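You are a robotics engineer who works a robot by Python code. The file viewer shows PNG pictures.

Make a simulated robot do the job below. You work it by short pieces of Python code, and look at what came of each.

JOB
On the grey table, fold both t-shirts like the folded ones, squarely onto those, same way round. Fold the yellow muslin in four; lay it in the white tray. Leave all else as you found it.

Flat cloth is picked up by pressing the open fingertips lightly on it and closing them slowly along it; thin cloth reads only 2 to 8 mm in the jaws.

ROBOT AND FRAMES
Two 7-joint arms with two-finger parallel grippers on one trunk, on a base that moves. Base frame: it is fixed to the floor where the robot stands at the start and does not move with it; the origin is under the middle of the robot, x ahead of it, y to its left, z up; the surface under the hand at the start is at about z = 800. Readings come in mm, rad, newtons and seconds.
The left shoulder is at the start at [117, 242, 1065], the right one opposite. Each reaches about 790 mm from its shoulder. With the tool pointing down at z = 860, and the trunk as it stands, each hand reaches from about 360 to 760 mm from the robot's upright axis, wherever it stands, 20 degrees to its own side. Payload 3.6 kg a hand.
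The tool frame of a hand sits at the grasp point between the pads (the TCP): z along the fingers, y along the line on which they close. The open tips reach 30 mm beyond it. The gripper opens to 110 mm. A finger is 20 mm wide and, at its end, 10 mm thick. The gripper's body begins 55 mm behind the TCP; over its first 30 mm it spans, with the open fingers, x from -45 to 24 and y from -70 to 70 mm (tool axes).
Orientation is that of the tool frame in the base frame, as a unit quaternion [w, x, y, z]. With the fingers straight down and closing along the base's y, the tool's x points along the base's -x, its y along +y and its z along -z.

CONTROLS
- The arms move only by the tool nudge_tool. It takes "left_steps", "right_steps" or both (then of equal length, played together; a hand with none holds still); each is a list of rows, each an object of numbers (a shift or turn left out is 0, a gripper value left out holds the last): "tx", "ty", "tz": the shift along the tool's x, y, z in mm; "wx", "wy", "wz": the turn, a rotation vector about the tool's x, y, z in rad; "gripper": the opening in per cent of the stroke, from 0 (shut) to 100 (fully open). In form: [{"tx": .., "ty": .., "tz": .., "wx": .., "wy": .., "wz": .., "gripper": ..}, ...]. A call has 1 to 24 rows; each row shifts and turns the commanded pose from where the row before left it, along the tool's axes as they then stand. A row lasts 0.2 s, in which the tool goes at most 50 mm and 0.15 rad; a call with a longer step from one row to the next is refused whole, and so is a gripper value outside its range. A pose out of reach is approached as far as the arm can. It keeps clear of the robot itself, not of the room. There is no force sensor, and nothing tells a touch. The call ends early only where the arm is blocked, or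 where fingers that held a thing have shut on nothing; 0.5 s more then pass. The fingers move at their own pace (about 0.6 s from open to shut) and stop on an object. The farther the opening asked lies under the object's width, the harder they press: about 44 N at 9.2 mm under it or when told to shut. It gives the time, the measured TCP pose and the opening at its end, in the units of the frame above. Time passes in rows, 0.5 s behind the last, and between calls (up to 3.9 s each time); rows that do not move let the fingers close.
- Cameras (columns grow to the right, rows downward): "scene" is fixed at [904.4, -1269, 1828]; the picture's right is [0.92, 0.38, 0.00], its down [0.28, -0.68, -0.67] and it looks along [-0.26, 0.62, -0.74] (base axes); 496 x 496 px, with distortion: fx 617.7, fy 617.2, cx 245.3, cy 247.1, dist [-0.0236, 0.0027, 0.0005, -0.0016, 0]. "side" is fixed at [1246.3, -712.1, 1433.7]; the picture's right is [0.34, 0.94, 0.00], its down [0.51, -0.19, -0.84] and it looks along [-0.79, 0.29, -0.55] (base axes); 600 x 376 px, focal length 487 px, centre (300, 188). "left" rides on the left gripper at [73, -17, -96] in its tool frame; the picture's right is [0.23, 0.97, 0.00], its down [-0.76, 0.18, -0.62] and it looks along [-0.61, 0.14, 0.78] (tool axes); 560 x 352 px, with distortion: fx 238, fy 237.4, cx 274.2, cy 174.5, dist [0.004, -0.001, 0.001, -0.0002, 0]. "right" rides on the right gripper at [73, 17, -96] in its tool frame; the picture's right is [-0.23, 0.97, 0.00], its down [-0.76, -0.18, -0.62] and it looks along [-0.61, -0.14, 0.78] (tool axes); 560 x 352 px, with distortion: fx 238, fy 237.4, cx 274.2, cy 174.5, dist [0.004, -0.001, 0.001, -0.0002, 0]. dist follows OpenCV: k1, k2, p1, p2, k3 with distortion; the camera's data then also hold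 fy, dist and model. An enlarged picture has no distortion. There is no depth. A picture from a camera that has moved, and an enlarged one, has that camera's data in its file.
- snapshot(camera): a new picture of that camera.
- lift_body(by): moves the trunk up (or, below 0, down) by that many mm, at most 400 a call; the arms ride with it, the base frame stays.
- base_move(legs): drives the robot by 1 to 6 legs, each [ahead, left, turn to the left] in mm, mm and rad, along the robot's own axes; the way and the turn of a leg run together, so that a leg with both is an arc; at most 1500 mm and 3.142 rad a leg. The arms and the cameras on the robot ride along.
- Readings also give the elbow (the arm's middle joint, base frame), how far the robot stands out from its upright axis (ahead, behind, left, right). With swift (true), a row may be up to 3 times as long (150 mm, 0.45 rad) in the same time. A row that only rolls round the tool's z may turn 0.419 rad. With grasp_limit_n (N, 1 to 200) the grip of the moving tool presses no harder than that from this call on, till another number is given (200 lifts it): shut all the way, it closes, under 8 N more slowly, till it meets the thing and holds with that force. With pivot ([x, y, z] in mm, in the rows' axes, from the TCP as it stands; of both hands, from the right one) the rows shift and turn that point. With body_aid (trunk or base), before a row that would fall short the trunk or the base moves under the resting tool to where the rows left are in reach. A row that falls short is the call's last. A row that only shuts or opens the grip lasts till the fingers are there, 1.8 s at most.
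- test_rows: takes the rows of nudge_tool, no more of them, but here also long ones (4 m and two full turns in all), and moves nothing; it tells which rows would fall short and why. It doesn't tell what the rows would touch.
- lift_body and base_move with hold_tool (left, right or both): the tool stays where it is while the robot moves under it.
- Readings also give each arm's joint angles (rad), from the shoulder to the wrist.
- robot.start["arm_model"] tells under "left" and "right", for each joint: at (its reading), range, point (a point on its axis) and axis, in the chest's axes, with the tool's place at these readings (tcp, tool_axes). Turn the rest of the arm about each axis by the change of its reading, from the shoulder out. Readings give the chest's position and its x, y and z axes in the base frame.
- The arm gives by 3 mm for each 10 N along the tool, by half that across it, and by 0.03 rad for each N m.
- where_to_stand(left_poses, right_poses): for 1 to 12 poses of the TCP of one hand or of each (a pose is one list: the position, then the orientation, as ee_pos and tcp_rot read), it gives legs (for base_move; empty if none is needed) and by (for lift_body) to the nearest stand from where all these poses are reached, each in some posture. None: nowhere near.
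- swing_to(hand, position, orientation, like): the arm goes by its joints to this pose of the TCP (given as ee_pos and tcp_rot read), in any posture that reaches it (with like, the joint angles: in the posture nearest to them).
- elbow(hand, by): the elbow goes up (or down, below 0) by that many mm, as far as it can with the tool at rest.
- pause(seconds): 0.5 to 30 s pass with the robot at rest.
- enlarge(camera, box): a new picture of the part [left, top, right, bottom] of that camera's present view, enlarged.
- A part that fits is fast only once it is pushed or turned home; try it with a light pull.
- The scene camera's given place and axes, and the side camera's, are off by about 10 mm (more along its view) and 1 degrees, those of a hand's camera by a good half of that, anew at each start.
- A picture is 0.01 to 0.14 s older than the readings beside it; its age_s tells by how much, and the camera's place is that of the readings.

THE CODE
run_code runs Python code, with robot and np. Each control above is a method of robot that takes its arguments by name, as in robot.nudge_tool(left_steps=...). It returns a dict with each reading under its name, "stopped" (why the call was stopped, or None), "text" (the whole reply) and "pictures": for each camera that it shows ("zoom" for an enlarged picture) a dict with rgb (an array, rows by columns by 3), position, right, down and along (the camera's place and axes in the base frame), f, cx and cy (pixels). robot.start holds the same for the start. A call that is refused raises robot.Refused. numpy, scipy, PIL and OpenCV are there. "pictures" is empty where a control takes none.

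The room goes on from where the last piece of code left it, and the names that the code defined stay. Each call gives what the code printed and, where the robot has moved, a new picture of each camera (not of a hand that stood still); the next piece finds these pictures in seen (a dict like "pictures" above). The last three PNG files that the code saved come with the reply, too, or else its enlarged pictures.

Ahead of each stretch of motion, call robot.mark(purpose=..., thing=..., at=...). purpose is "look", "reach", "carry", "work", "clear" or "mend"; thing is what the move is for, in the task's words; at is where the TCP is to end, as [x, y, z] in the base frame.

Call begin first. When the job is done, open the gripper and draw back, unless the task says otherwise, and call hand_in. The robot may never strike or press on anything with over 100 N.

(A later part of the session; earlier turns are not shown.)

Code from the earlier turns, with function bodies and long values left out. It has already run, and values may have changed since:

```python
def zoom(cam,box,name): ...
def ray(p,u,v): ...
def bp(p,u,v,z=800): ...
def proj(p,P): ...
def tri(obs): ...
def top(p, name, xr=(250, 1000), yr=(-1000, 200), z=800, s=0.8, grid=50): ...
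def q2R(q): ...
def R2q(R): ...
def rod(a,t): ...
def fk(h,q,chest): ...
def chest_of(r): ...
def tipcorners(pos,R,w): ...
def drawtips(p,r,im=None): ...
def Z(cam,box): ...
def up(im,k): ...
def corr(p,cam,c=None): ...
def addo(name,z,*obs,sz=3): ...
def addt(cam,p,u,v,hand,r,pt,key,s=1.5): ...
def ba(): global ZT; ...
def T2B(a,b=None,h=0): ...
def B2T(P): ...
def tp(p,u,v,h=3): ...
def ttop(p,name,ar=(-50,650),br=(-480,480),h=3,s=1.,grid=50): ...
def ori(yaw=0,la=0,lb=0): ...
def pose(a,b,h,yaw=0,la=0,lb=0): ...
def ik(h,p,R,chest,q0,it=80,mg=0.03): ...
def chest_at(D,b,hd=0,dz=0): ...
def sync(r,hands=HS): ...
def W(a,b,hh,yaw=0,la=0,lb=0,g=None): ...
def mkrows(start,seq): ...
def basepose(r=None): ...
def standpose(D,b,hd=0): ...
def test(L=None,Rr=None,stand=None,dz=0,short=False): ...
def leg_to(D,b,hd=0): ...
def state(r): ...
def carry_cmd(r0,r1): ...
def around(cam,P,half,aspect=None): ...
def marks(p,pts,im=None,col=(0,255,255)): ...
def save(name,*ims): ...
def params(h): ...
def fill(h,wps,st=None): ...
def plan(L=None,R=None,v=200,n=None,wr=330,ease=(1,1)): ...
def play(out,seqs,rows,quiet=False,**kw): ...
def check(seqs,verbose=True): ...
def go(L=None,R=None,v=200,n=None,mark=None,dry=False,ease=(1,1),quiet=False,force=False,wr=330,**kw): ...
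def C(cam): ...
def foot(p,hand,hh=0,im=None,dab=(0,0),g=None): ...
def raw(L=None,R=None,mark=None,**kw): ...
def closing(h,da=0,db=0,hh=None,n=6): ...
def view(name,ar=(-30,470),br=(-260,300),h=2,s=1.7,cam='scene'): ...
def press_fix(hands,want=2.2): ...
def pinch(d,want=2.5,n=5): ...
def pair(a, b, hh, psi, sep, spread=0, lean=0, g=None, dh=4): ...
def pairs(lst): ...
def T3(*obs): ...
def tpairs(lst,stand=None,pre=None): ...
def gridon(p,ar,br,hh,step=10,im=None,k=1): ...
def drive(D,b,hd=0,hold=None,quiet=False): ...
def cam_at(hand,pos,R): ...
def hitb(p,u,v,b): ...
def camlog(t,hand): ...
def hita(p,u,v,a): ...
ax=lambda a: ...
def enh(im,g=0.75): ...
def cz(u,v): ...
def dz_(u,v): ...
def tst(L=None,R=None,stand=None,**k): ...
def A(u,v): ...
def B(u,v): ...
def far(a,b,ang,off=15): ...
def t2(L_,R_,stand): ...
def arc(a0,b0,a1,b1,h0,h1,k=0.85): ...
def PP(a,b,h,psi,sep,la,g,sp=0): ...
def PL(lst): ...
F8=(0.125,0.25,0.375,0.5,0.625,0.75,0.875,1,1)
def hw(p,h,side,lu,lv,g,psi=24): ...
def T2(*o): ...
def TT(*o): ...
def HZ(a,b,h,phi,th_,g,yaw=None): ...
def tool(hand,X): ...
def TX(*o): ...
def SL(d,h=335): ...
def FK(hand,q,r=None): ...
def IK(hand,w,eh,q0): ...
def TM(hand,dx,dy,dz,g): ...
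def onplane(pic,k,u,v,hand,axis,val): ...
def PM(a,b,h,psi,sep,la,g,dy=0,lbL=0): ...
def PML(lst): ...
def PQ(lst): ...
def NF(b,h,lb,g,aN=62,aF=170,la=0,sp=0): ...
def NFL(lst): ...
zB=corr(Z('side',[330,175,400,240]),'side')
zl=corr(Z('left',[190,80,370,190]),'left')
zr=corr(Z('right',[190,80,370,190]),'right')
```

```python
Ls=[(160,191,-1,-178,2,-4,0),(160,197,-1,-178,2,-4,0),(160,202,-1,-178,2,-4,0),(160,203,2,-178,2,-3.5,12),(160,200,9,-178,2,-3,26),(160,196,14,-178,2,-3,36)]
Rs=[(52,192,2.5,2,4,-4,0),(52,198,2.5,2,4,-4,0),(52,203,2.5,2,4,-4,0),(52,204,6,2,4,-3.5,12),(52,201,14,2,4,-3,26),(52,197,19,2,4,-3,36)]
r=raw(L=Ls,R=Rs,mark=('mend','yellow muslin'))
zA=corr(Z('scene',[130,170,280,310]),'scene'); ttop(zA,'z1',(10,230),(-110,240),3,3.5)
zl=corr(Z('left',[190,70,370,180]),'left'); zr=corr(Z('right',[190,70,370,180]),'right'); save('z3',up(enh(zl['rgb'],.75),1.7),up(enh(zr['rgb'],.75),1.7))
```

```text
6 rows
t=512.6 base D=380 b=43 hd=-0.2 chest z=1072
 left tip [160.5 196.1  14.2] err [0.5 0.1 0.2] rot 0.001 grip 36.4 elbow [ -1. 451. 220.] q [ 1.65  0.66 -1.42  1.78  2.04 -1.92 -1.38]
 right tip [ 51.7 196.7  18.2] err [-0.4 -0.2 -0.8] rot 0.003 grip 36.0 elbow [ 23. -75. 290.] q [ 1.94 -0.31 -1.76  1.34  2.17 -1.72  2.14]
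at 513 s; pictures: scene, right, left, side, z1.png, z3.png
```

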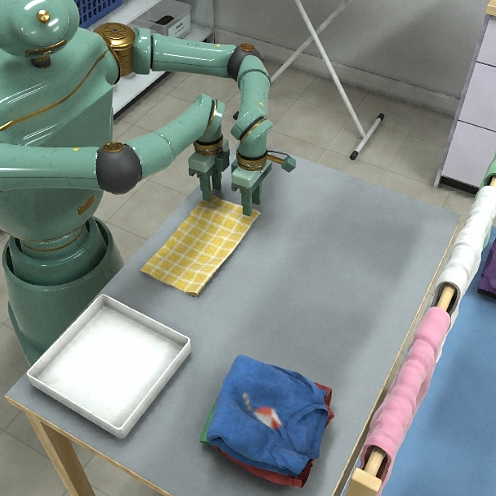

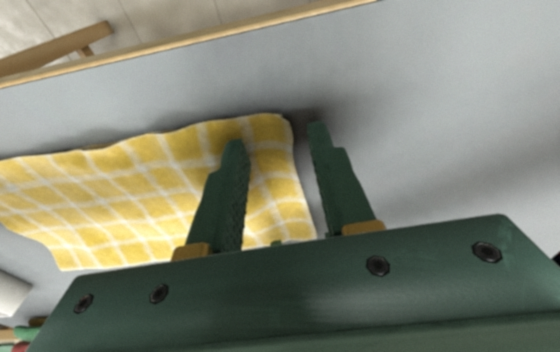

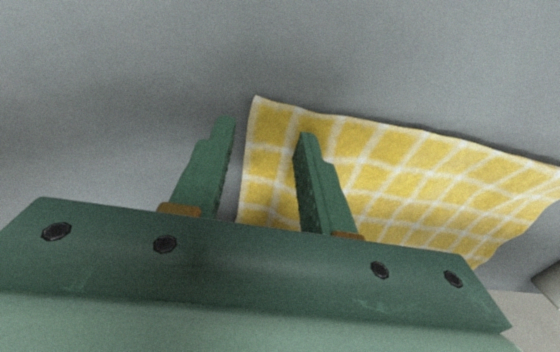

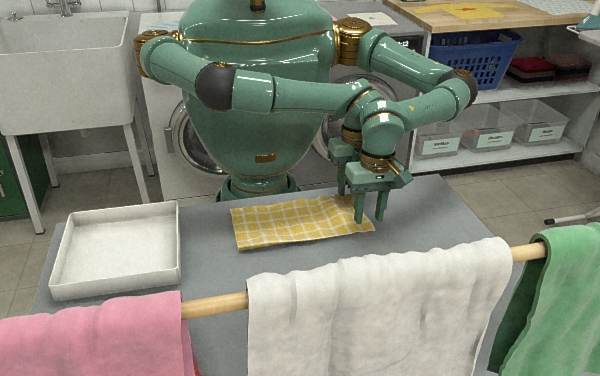

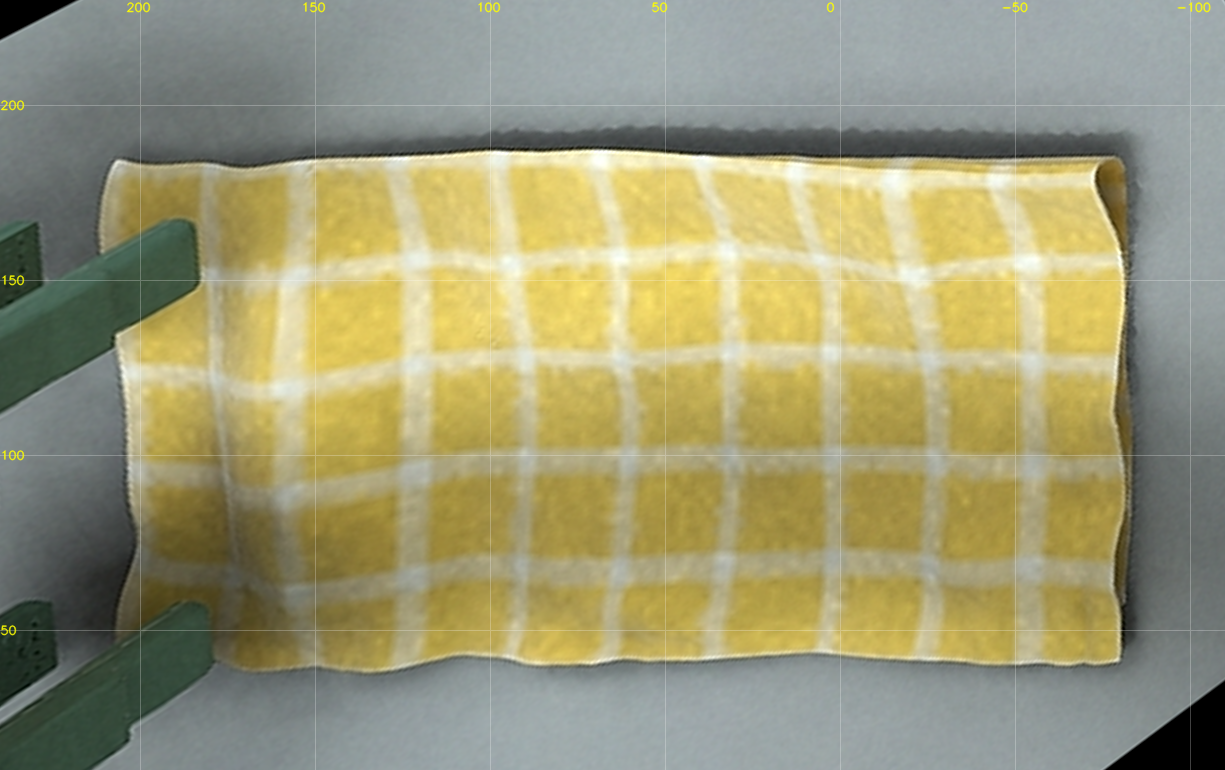

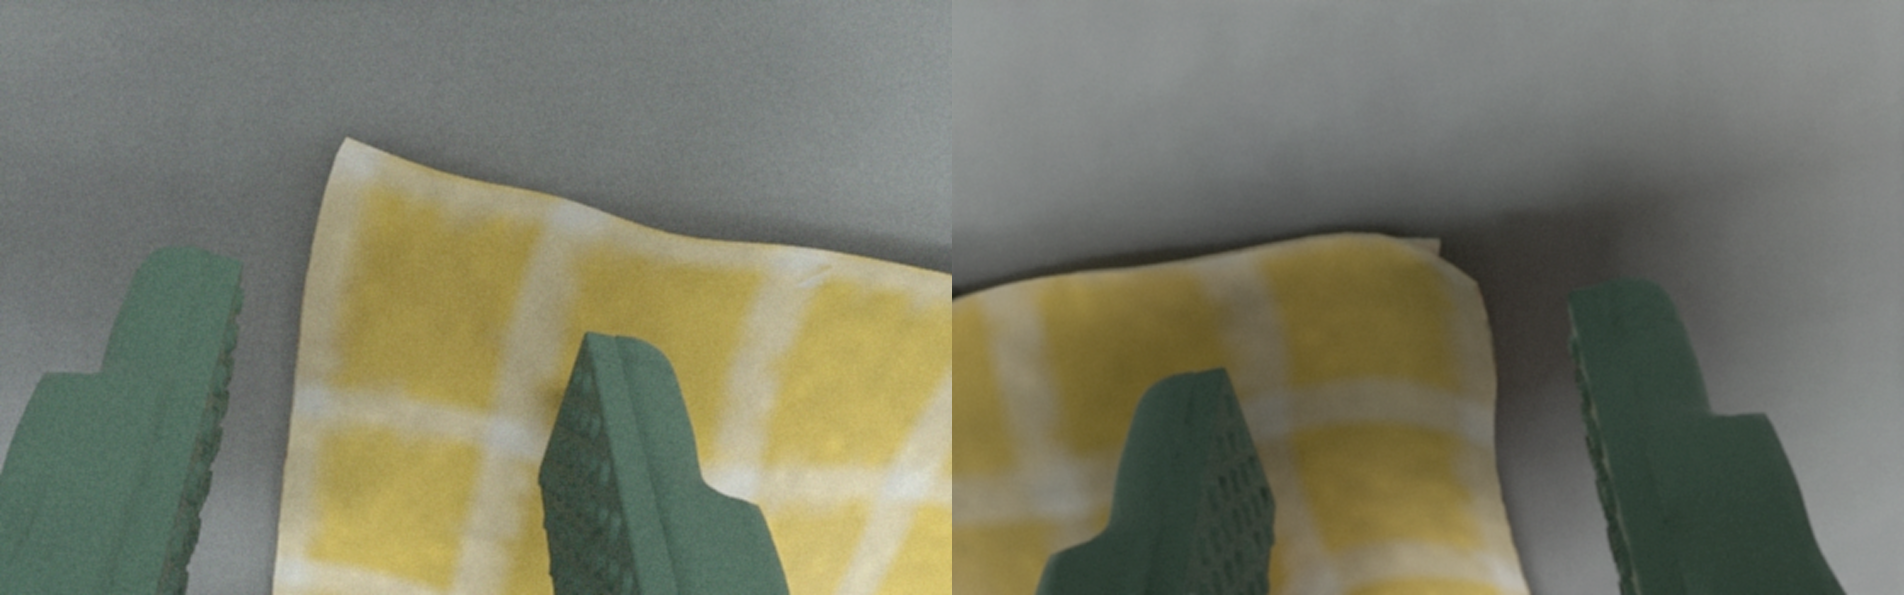

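```python
zr=corr(Z('right',[0,80,320,280]),'right'); save('z1',up(enh(zr['rgb'],.9),2.8))
zA=corr(Z('scene',[135,245,215,305]),'scene'); save('z2',up(zA['rgb'],2))
zB=corr(Z('side',[220,175,390,260]),'side'); save('z3',up(zB['rgb'],2.4))
```

```text
at 513 s; pictures: z1.png, z2.png, z3.png
```

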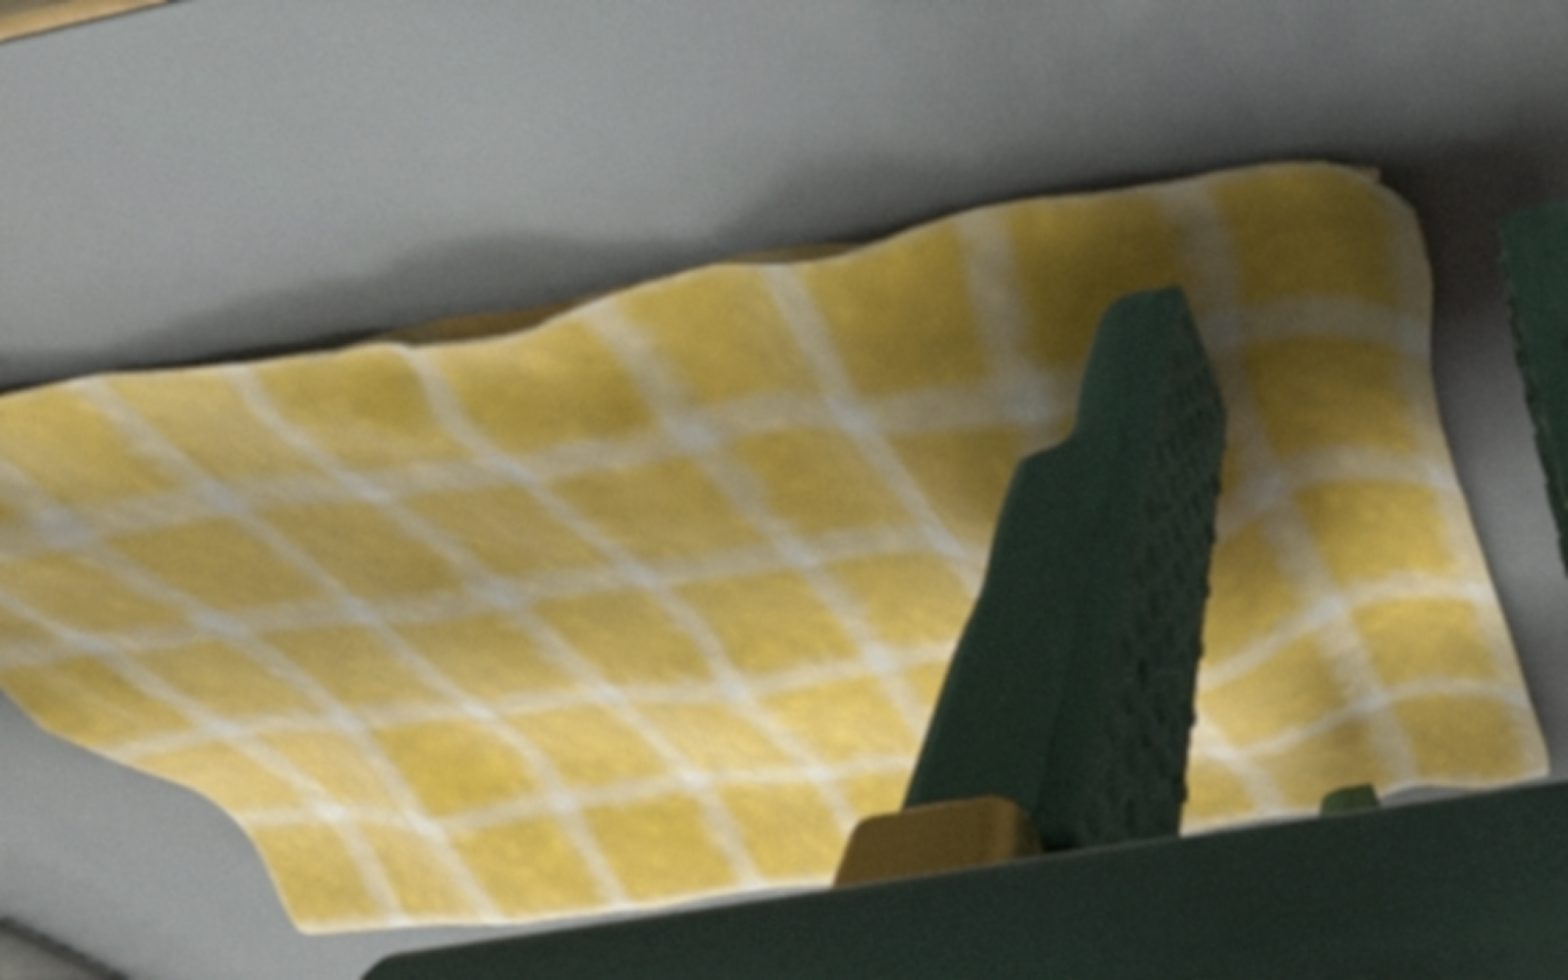

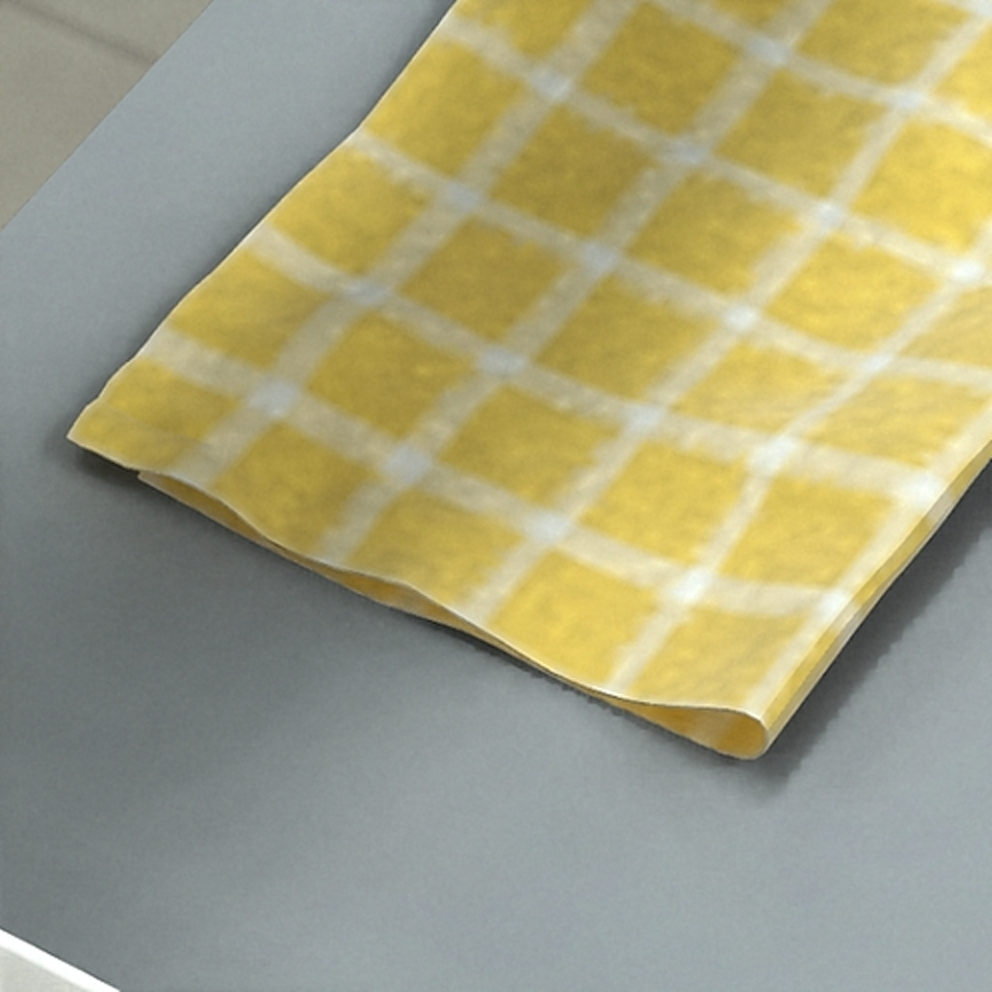

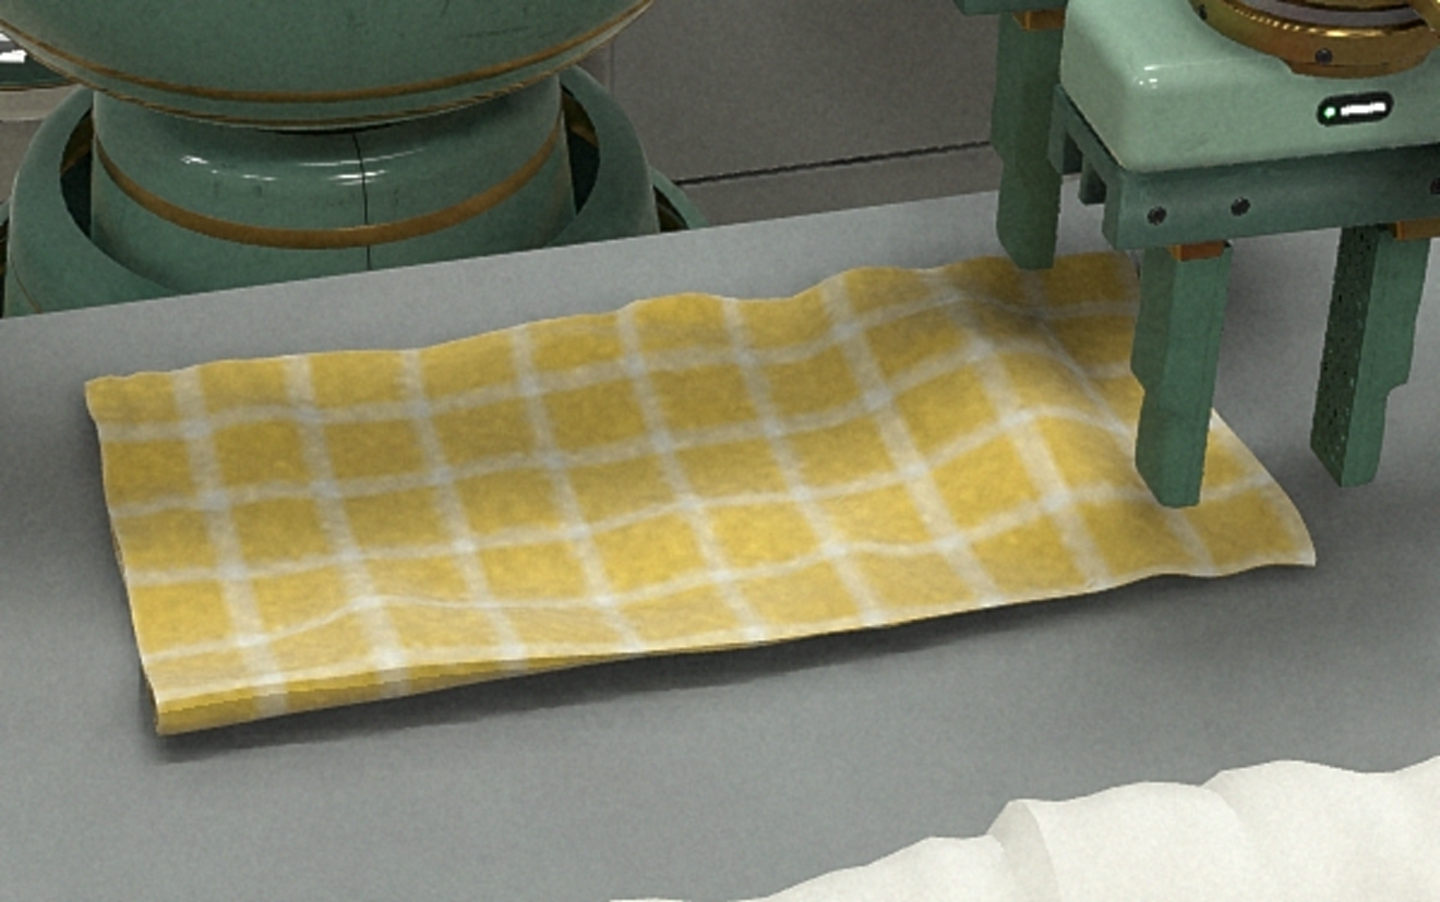

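```python
zr=corr(Z('right',[190,70,370,180]),'right'); k=1.7
print('L edge',[tp(zl,u/k,v/k,3) for u,v in ((346,138),(310,270),(295,400),(280,520))],'R top',[tp(zr,(u-952)/k,v/k,10) for u,v in ((1478,285),(1497,400),(1510,520))],'R bottom',tp(zr,(1441-952)/k,240/k,5))
r=go(L=[(161,194,5,-178,2,-1.5,32),(161,194,-4.5,-178,2,-1.5,32)],R=[(53,194,10,2,4,-1.5,32),(53,194,0.5,2,4,-1.5,32)],v=50,mark=('reach','yellow muslin'))
zl0=corr(Z('left',[190,80,370,190]),'left'); zr0=corr(Z('right',[190,80,370,190]),'right'); save('z2',up(enh(zl0['rgb'],.75),1.7),up(enh(zr0['rgb'],.75),1.7))
```

```text
L edge [array([180. , 205.6,   3. ]), array([164.2, 206.3,   3. ]), array([147. , 204.7,   3. ]), array([128.8, 203.1,   3. ])] R top [array([ 43.3, 205.6,  10. ]), array([ 58.8, 205.4,  10. ]), array([ 77.6, 204.4,  10. ])] R bottom [ 40. 202.   5.]
4 rows
t=513.7 base D=380 b=43 hd=-0.2 chest z=1072
 left tip [161.6 193.4  -1.9] err [ 0.6 -0.5  2.6] rot 0.002 grip 32.4 elbow [  1. 445. 211.] q [ 1.62  0.63 -1.43  1.76  1.99 -1.91 -1.38]
 right tip [ 53.  193.5   3.2] err [ 0.1 -0.3  2.7] rot 0.005 grip 32.0 elbow [ 27. -83. 279.] q [ 1.9  -0.29 -1.78  1.36  2.12 -1.68  2.12]
at 514 s; pictures: scene, right, left, side, z2.png
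```

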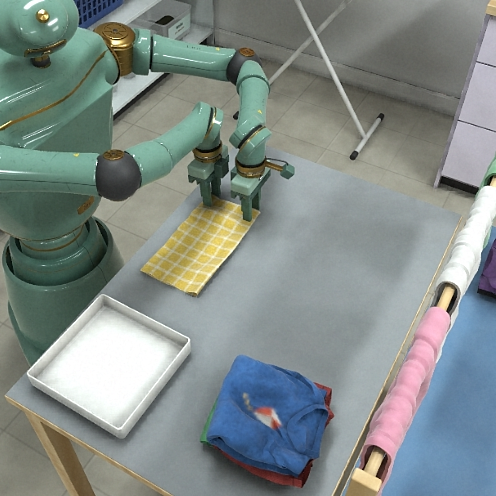

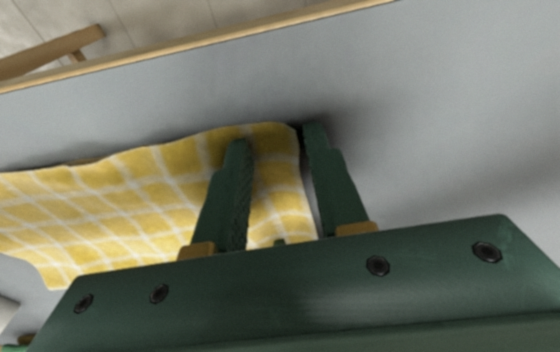

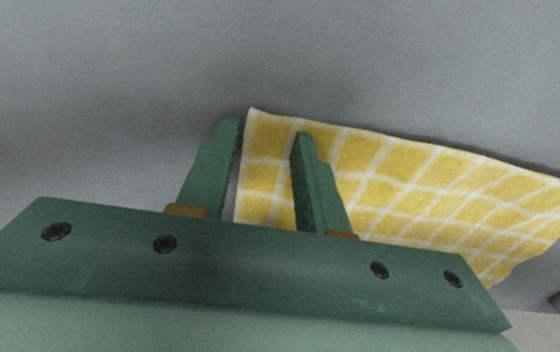

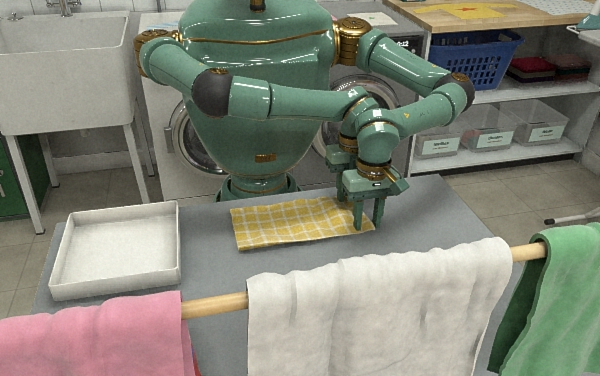

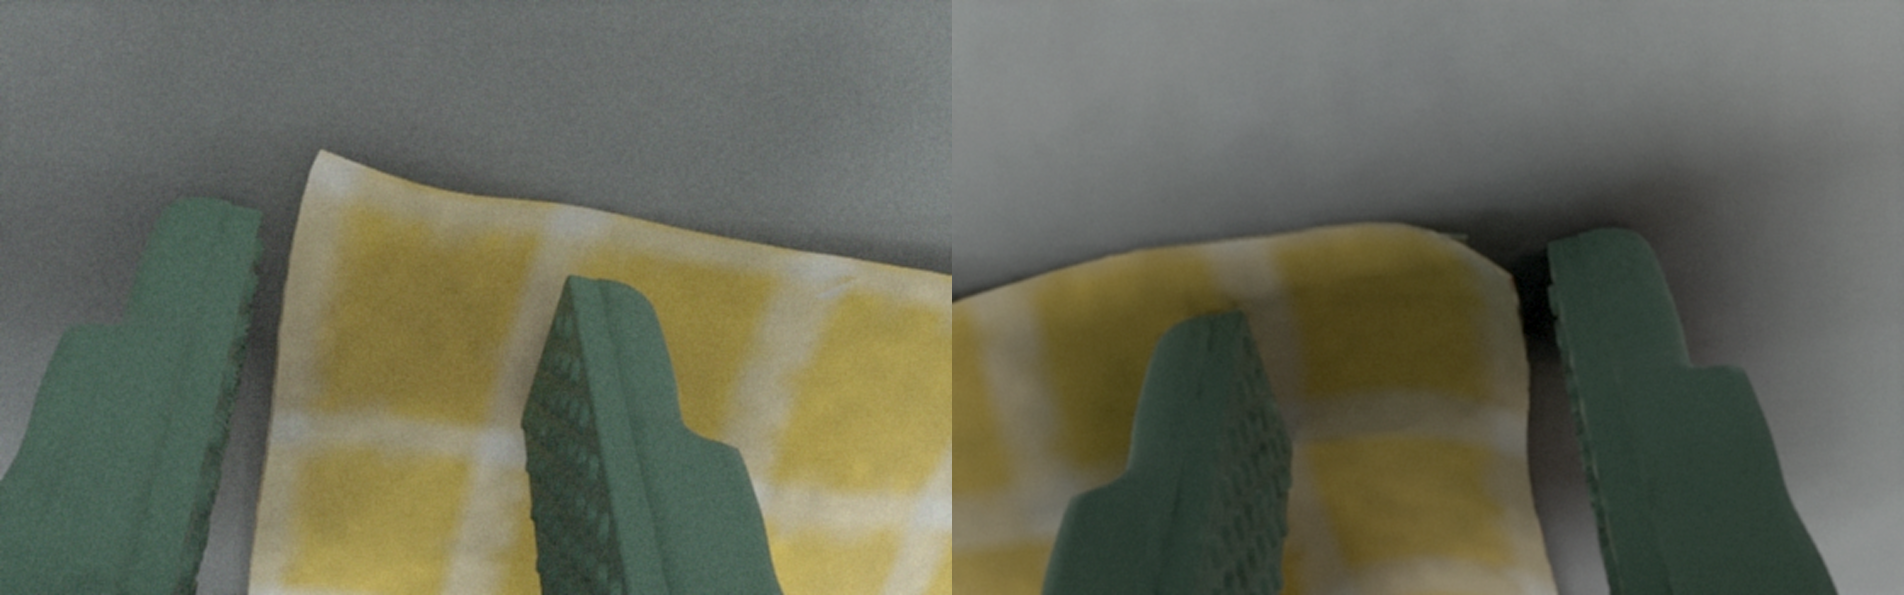

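```python
gs=(28,24,21,18); tl=(1.6,1.8,2.0,2.2)
r=raw(L=[(161,194-(32-g)/2,-4.3,-178,2,-t,g) for g,t in zip(gs,tl)],R=[(53,194-(32-g)/2,0.8,2,4,-t,g) for g,t in zip(gs,tl)],mark=('reach','yellow muslin'))
zl0=corr(Z('left',[190,80,370,190]),'left'); zr0=corr(Z('right',[190,80,370,190]),'right'); save('z2',up(enh(zl0['rgb'],.7),1.7),up(enh(zr0['rgb'],.7),1.7))
zB=corr(Z('side',[330,175,400,240]),'side'); save('z1',up(zB['rgb'],2))
```

```text
4 rows
t=515.0 base D=380 b=43 hd=-0.2 chest z=1072
 left tip [161.6 188.3  -2. ] err [0.4 1.4 2.3] rot 0.005 grip 18.0 elbow [  1. 444. 210.] q [ 1.62  0.62 -1.43  1.76  1.99 -1.9  -1.38]
 right tip [ 52.5 188.7   3.5] err [-0.5  1.6  2.7] rot 0.005 grip 17.6 elbow [ 28. -87. 280.] q [ 1.91 -0.27 -1.78  1.39  2.12 -1.68  2.13]
at 515 s; pictures: scene, right, left, side, z2.png, z1.png
```

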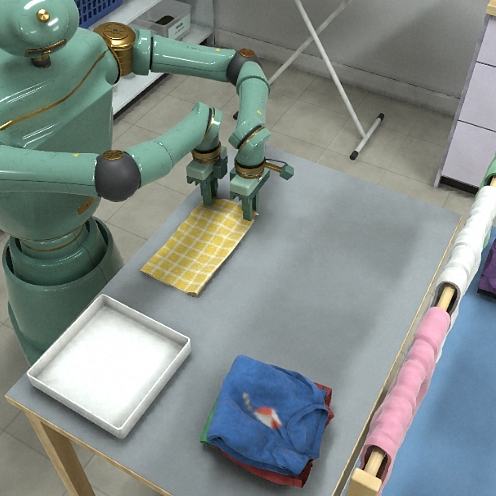

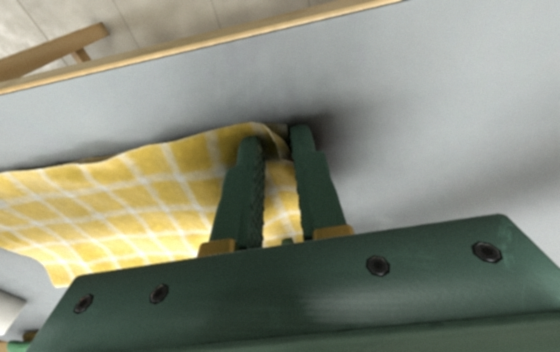

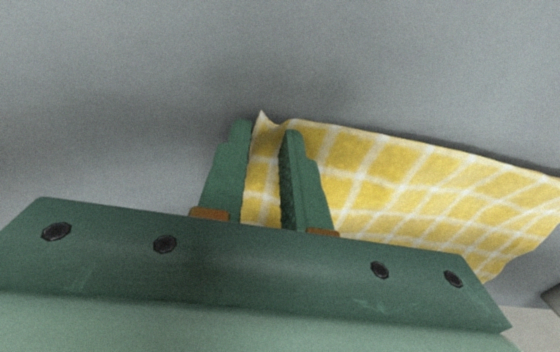

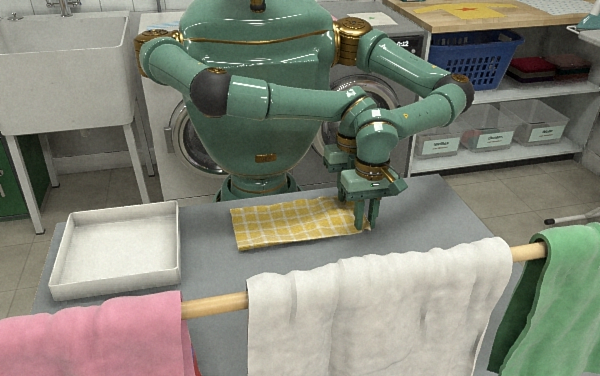

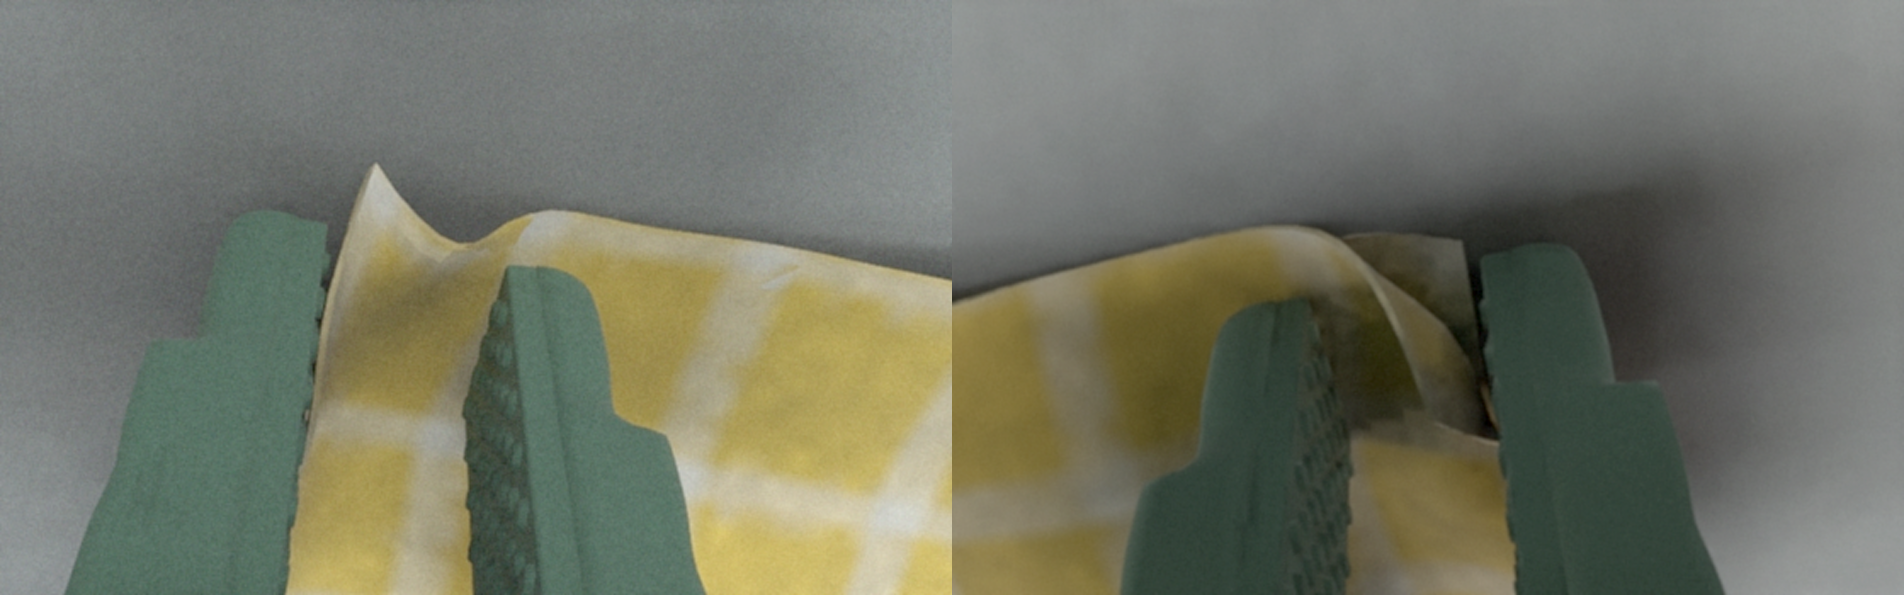

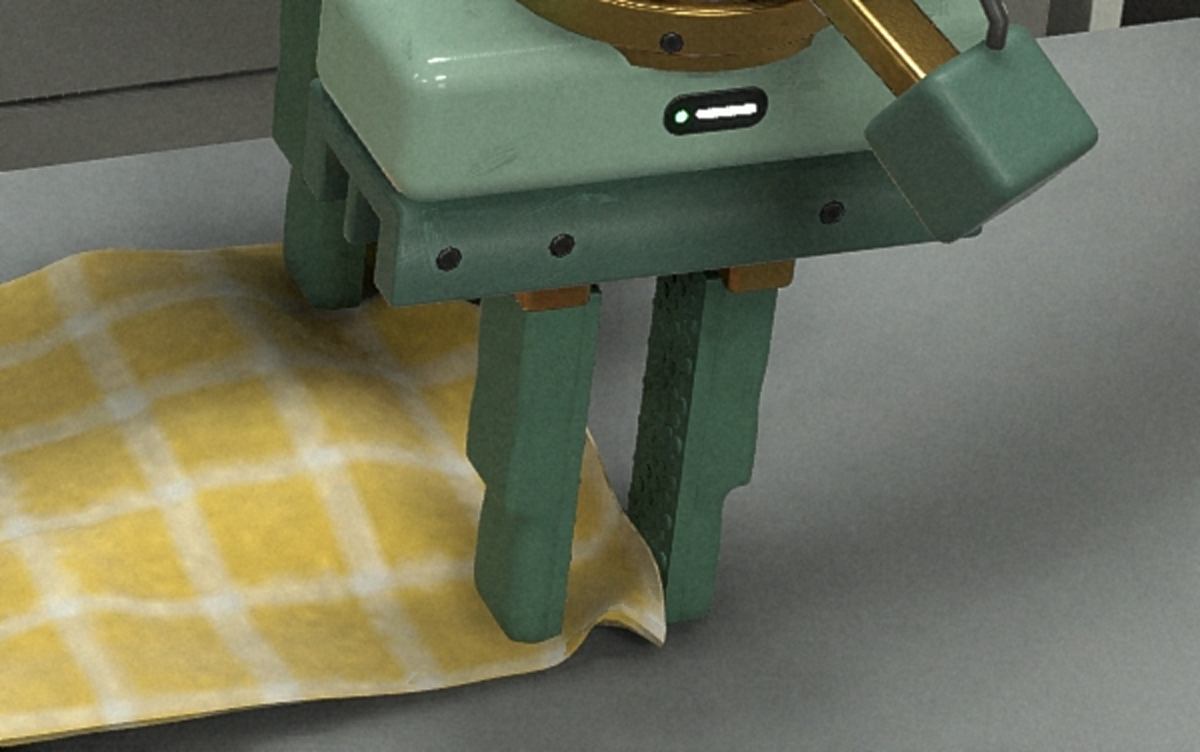

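```python
gs=(14.5,11,7,3,0,0); tl=(2.5,2.9,3.4,4,4,4)
r=raw(L=[(161,194-(32-max(g,3))/2,-4.0,-178,2,-t,g) for g,t in zip(gs,tl)],R=[(53,194-(32-max(g,3))/2,1.1,2,4,-t,g) for g,t in zip(gs,tl)],mark=('reach','yellow muslin'))
zl0=corr(Z('left',[190,80,370,190]),'left'); zr0=corr(Z('right',[190,80,370,190]),'right'); save('z2',up(enh(zl0['rgb'],.7),1.7),up(enh(zr0['rgb'],.7),1.7))
zB=corr(Z('side',[330,175,400,240]),'side'); save('z1',up(zB['rgb'],2))
```

```text
6 rows
t=516.5 base D=380 b=43 hd=-0.2 chest z=1072
 left tip [161.9 180.4  -0.4] err [0.8 0.8 3.6] rot 0.007 grip 8.8 elbow [  3. 441. 209.] q [ 1.61  0.62 -1.41  1.75  1.98 -1.88 -1.38]
 right tip [ 53.1 180.2   3.4] err [0.1 0.5 2.3] rot 0.006 grip 1.6 elbow [ 29. -89. 282.] q [ 1.92 -0.27 -1.79  1.4   2.14 -1.7   2.13]
at 517 s; pictures: scene, right, left, side, z2.png, z1.png
```

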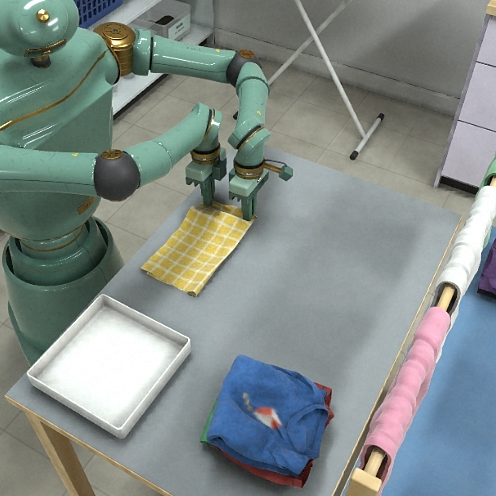

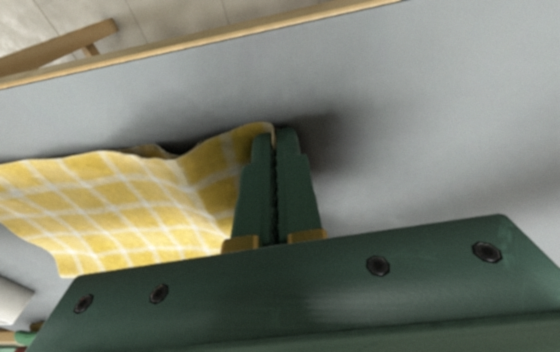

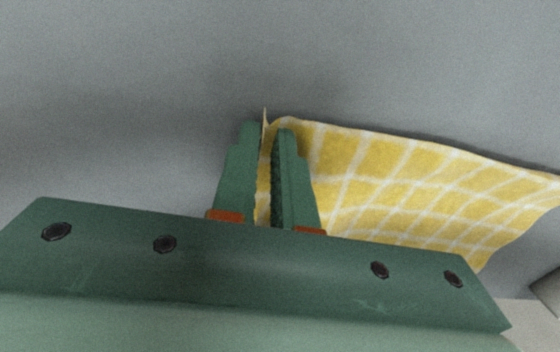

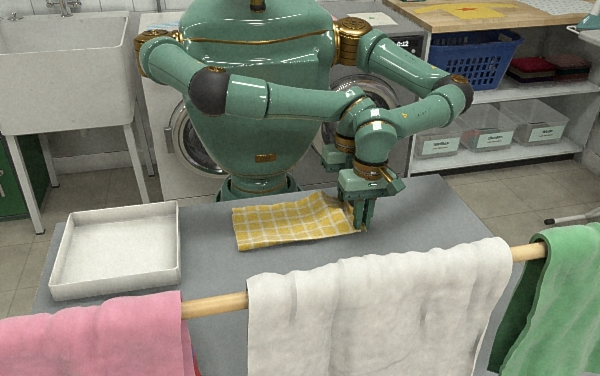

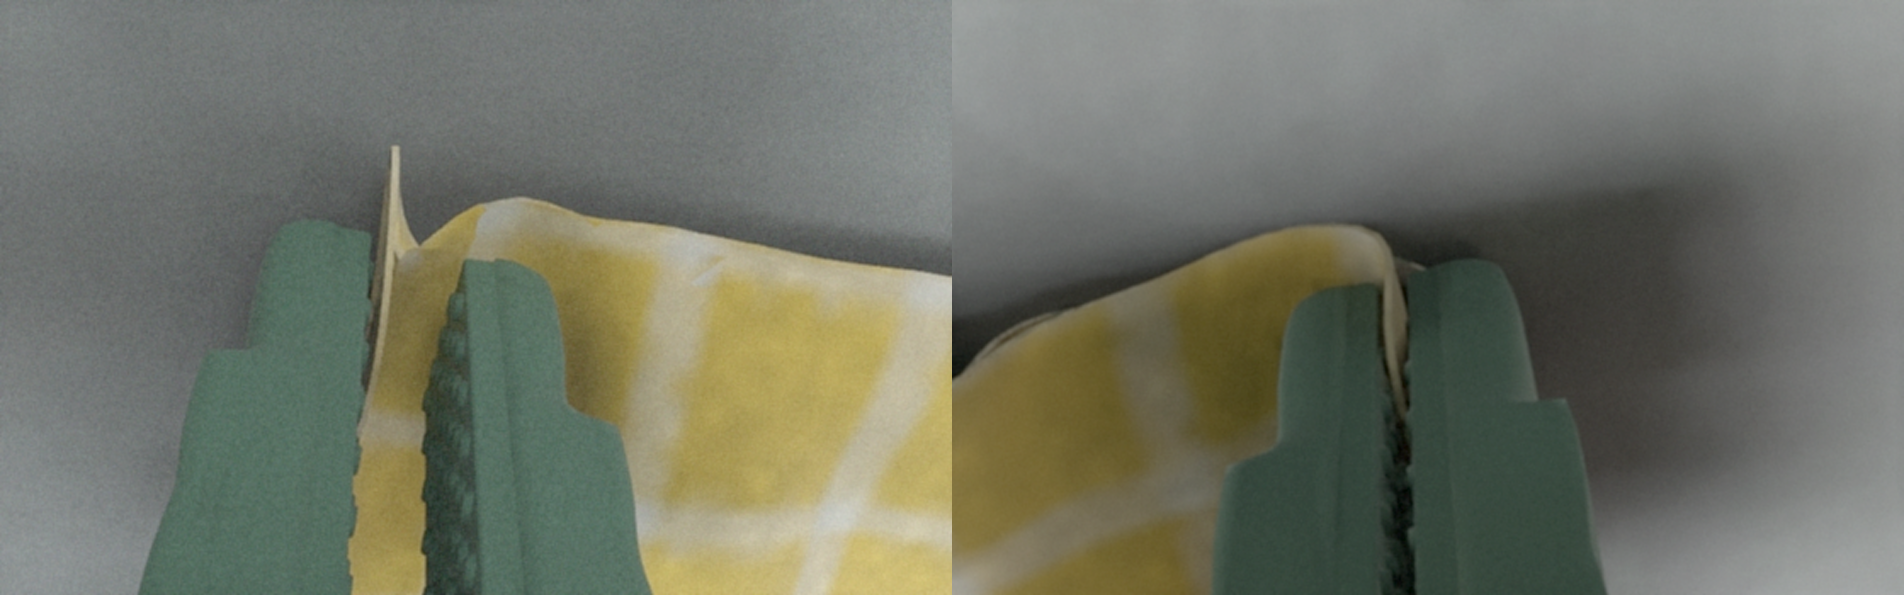

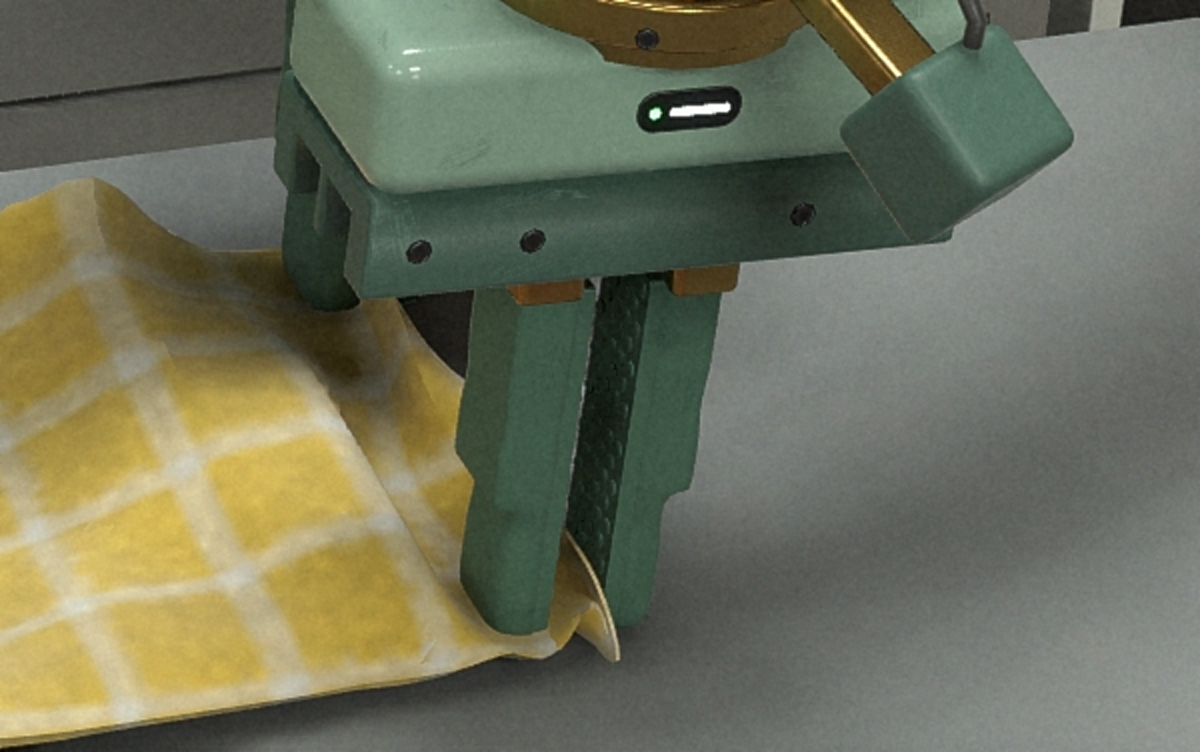

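```python
r=raw(R=[(53,182,8,2,4,-3,0),(53,184,15,2,4,-2,0),(53,184,20,2,4,-1,0)],mark=('mend','yellow muslin'))
zr0=corr(Z('right',[110,70,370,220]),'right'); save('z2',up(enh(zr0['rgb'],.7),2.6))
zB=corr(Z('side',[300,175,400,245]),'side'); save('z1',up(zB['rgb'],2))
```

```text
3 rows
t=517.5 base D=380 b=43 hd=-0.2 chest z=1072
 left tip [162.  180.4  -0.4] err [0.9 0.7 3.6] rot 0.007 grip 8.8 elbow [  3. 441. 209.] q [ 1.61  0.62 -1.41  1.76  1.98 -1.88 -1.38]
 right tip [ 52.5 183.7  19.6] err [-0.5 -0.2 -0.4] rot 0.004 grip 1.6 elbow [ 31. -97. 290.] q [ 1.94 -0.24 -1.76  1.43  2.14 -1.68  2.14]
at 518 s; pictures: scene, right, side, z2.png, z1.png
```

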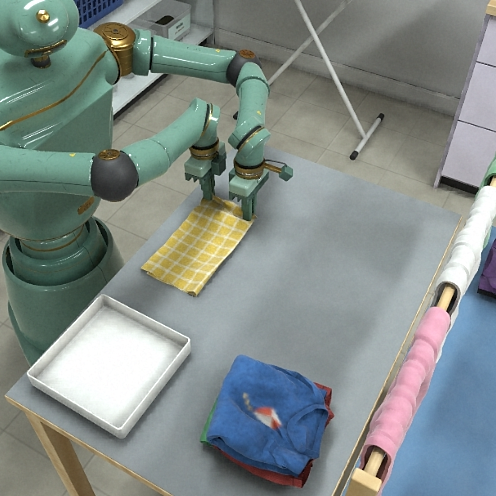

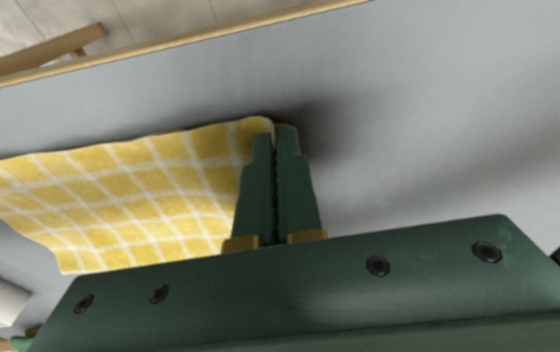

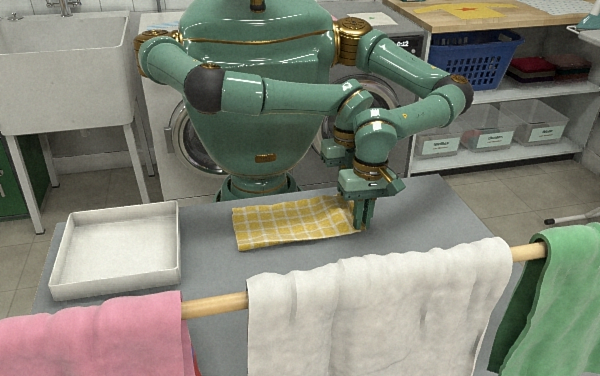

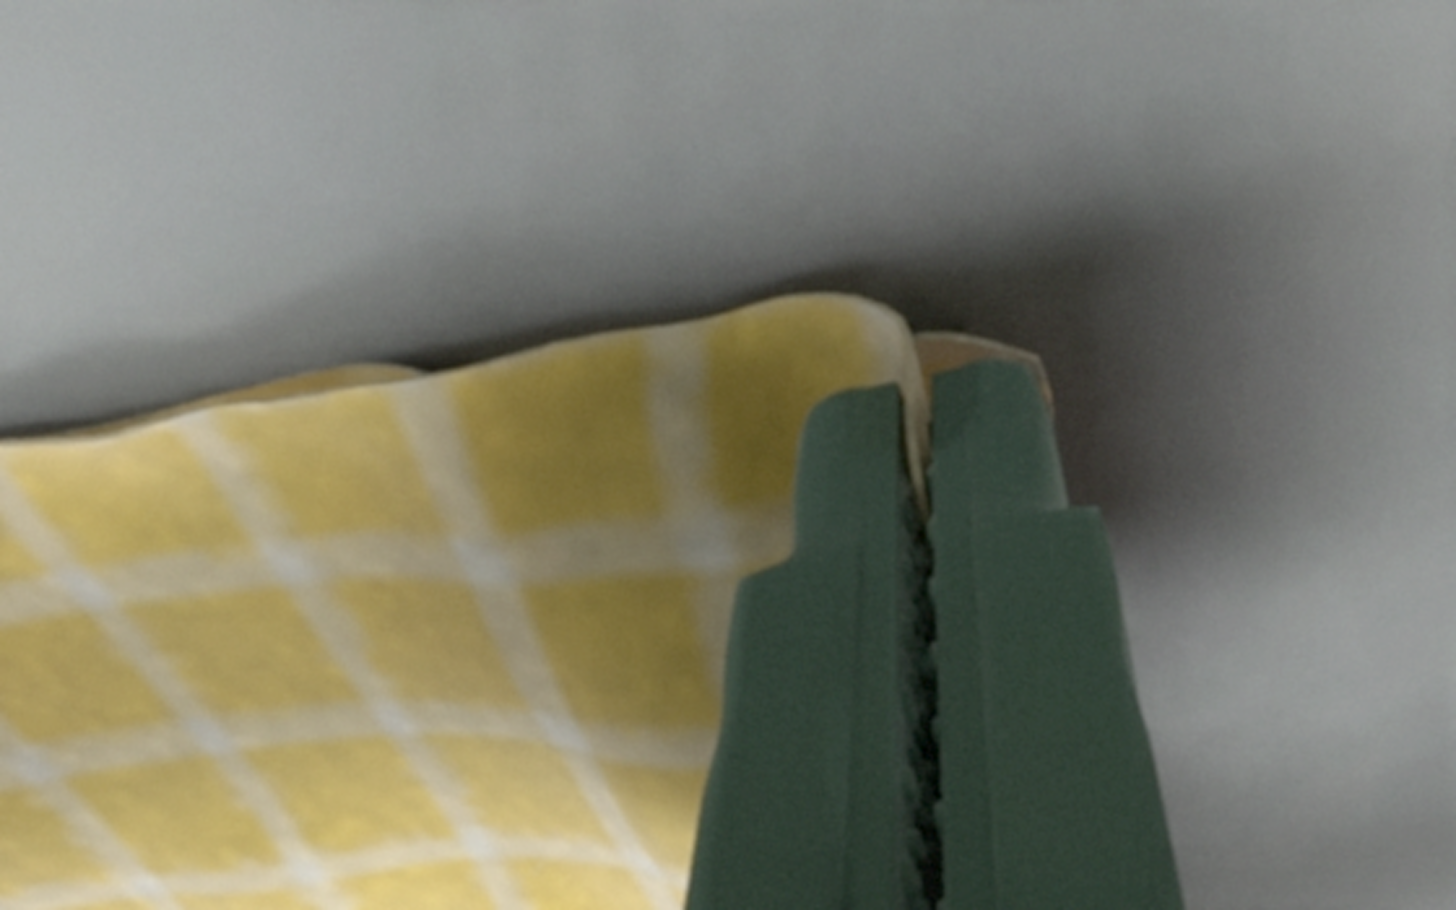

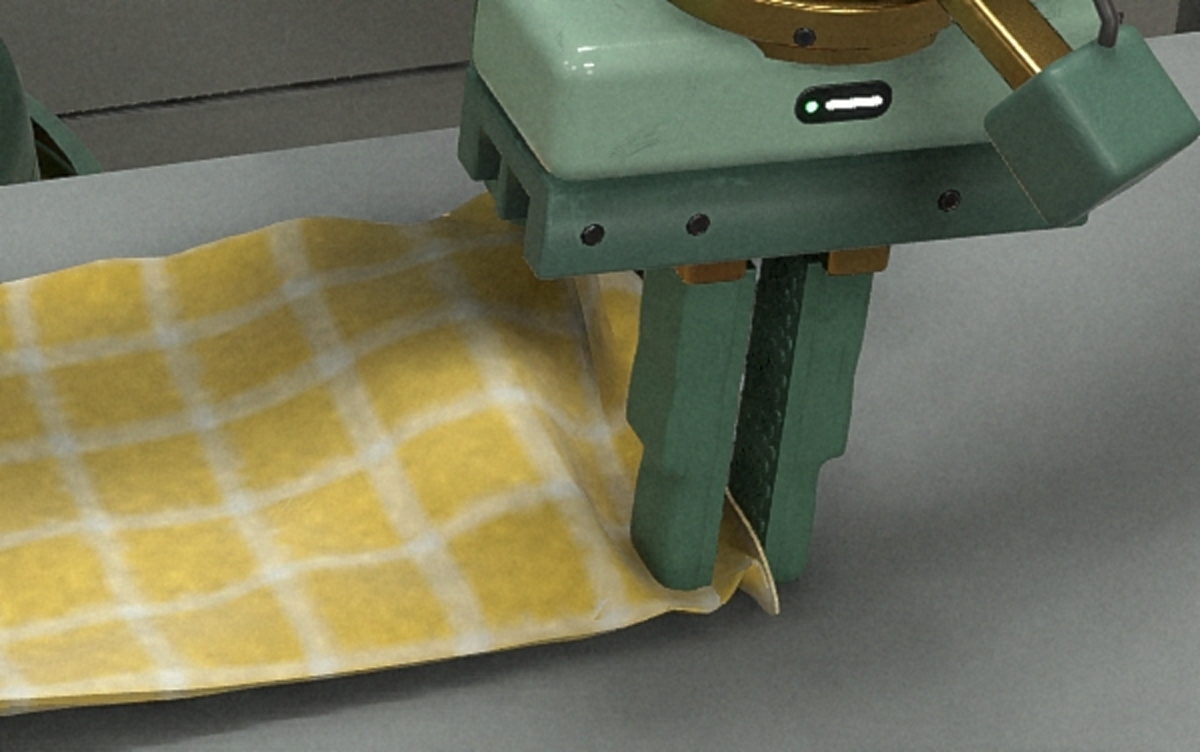

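```python
print(params('left'),params('right'))
a=Z('right',[190,70,370,190]); b=Z('side',[220,175,400,260]); c=Z('scene',[130,170,280,310])
```

```text
[ 161.   179.5   -4.  -178.     2.    -4.     0. ] [ 53. 184.  20.   2.   4.  -1.   0.]
at 518 s; pictures: 1242_zoom.png, 1243_zoom.png, 1244_zoom.png
```

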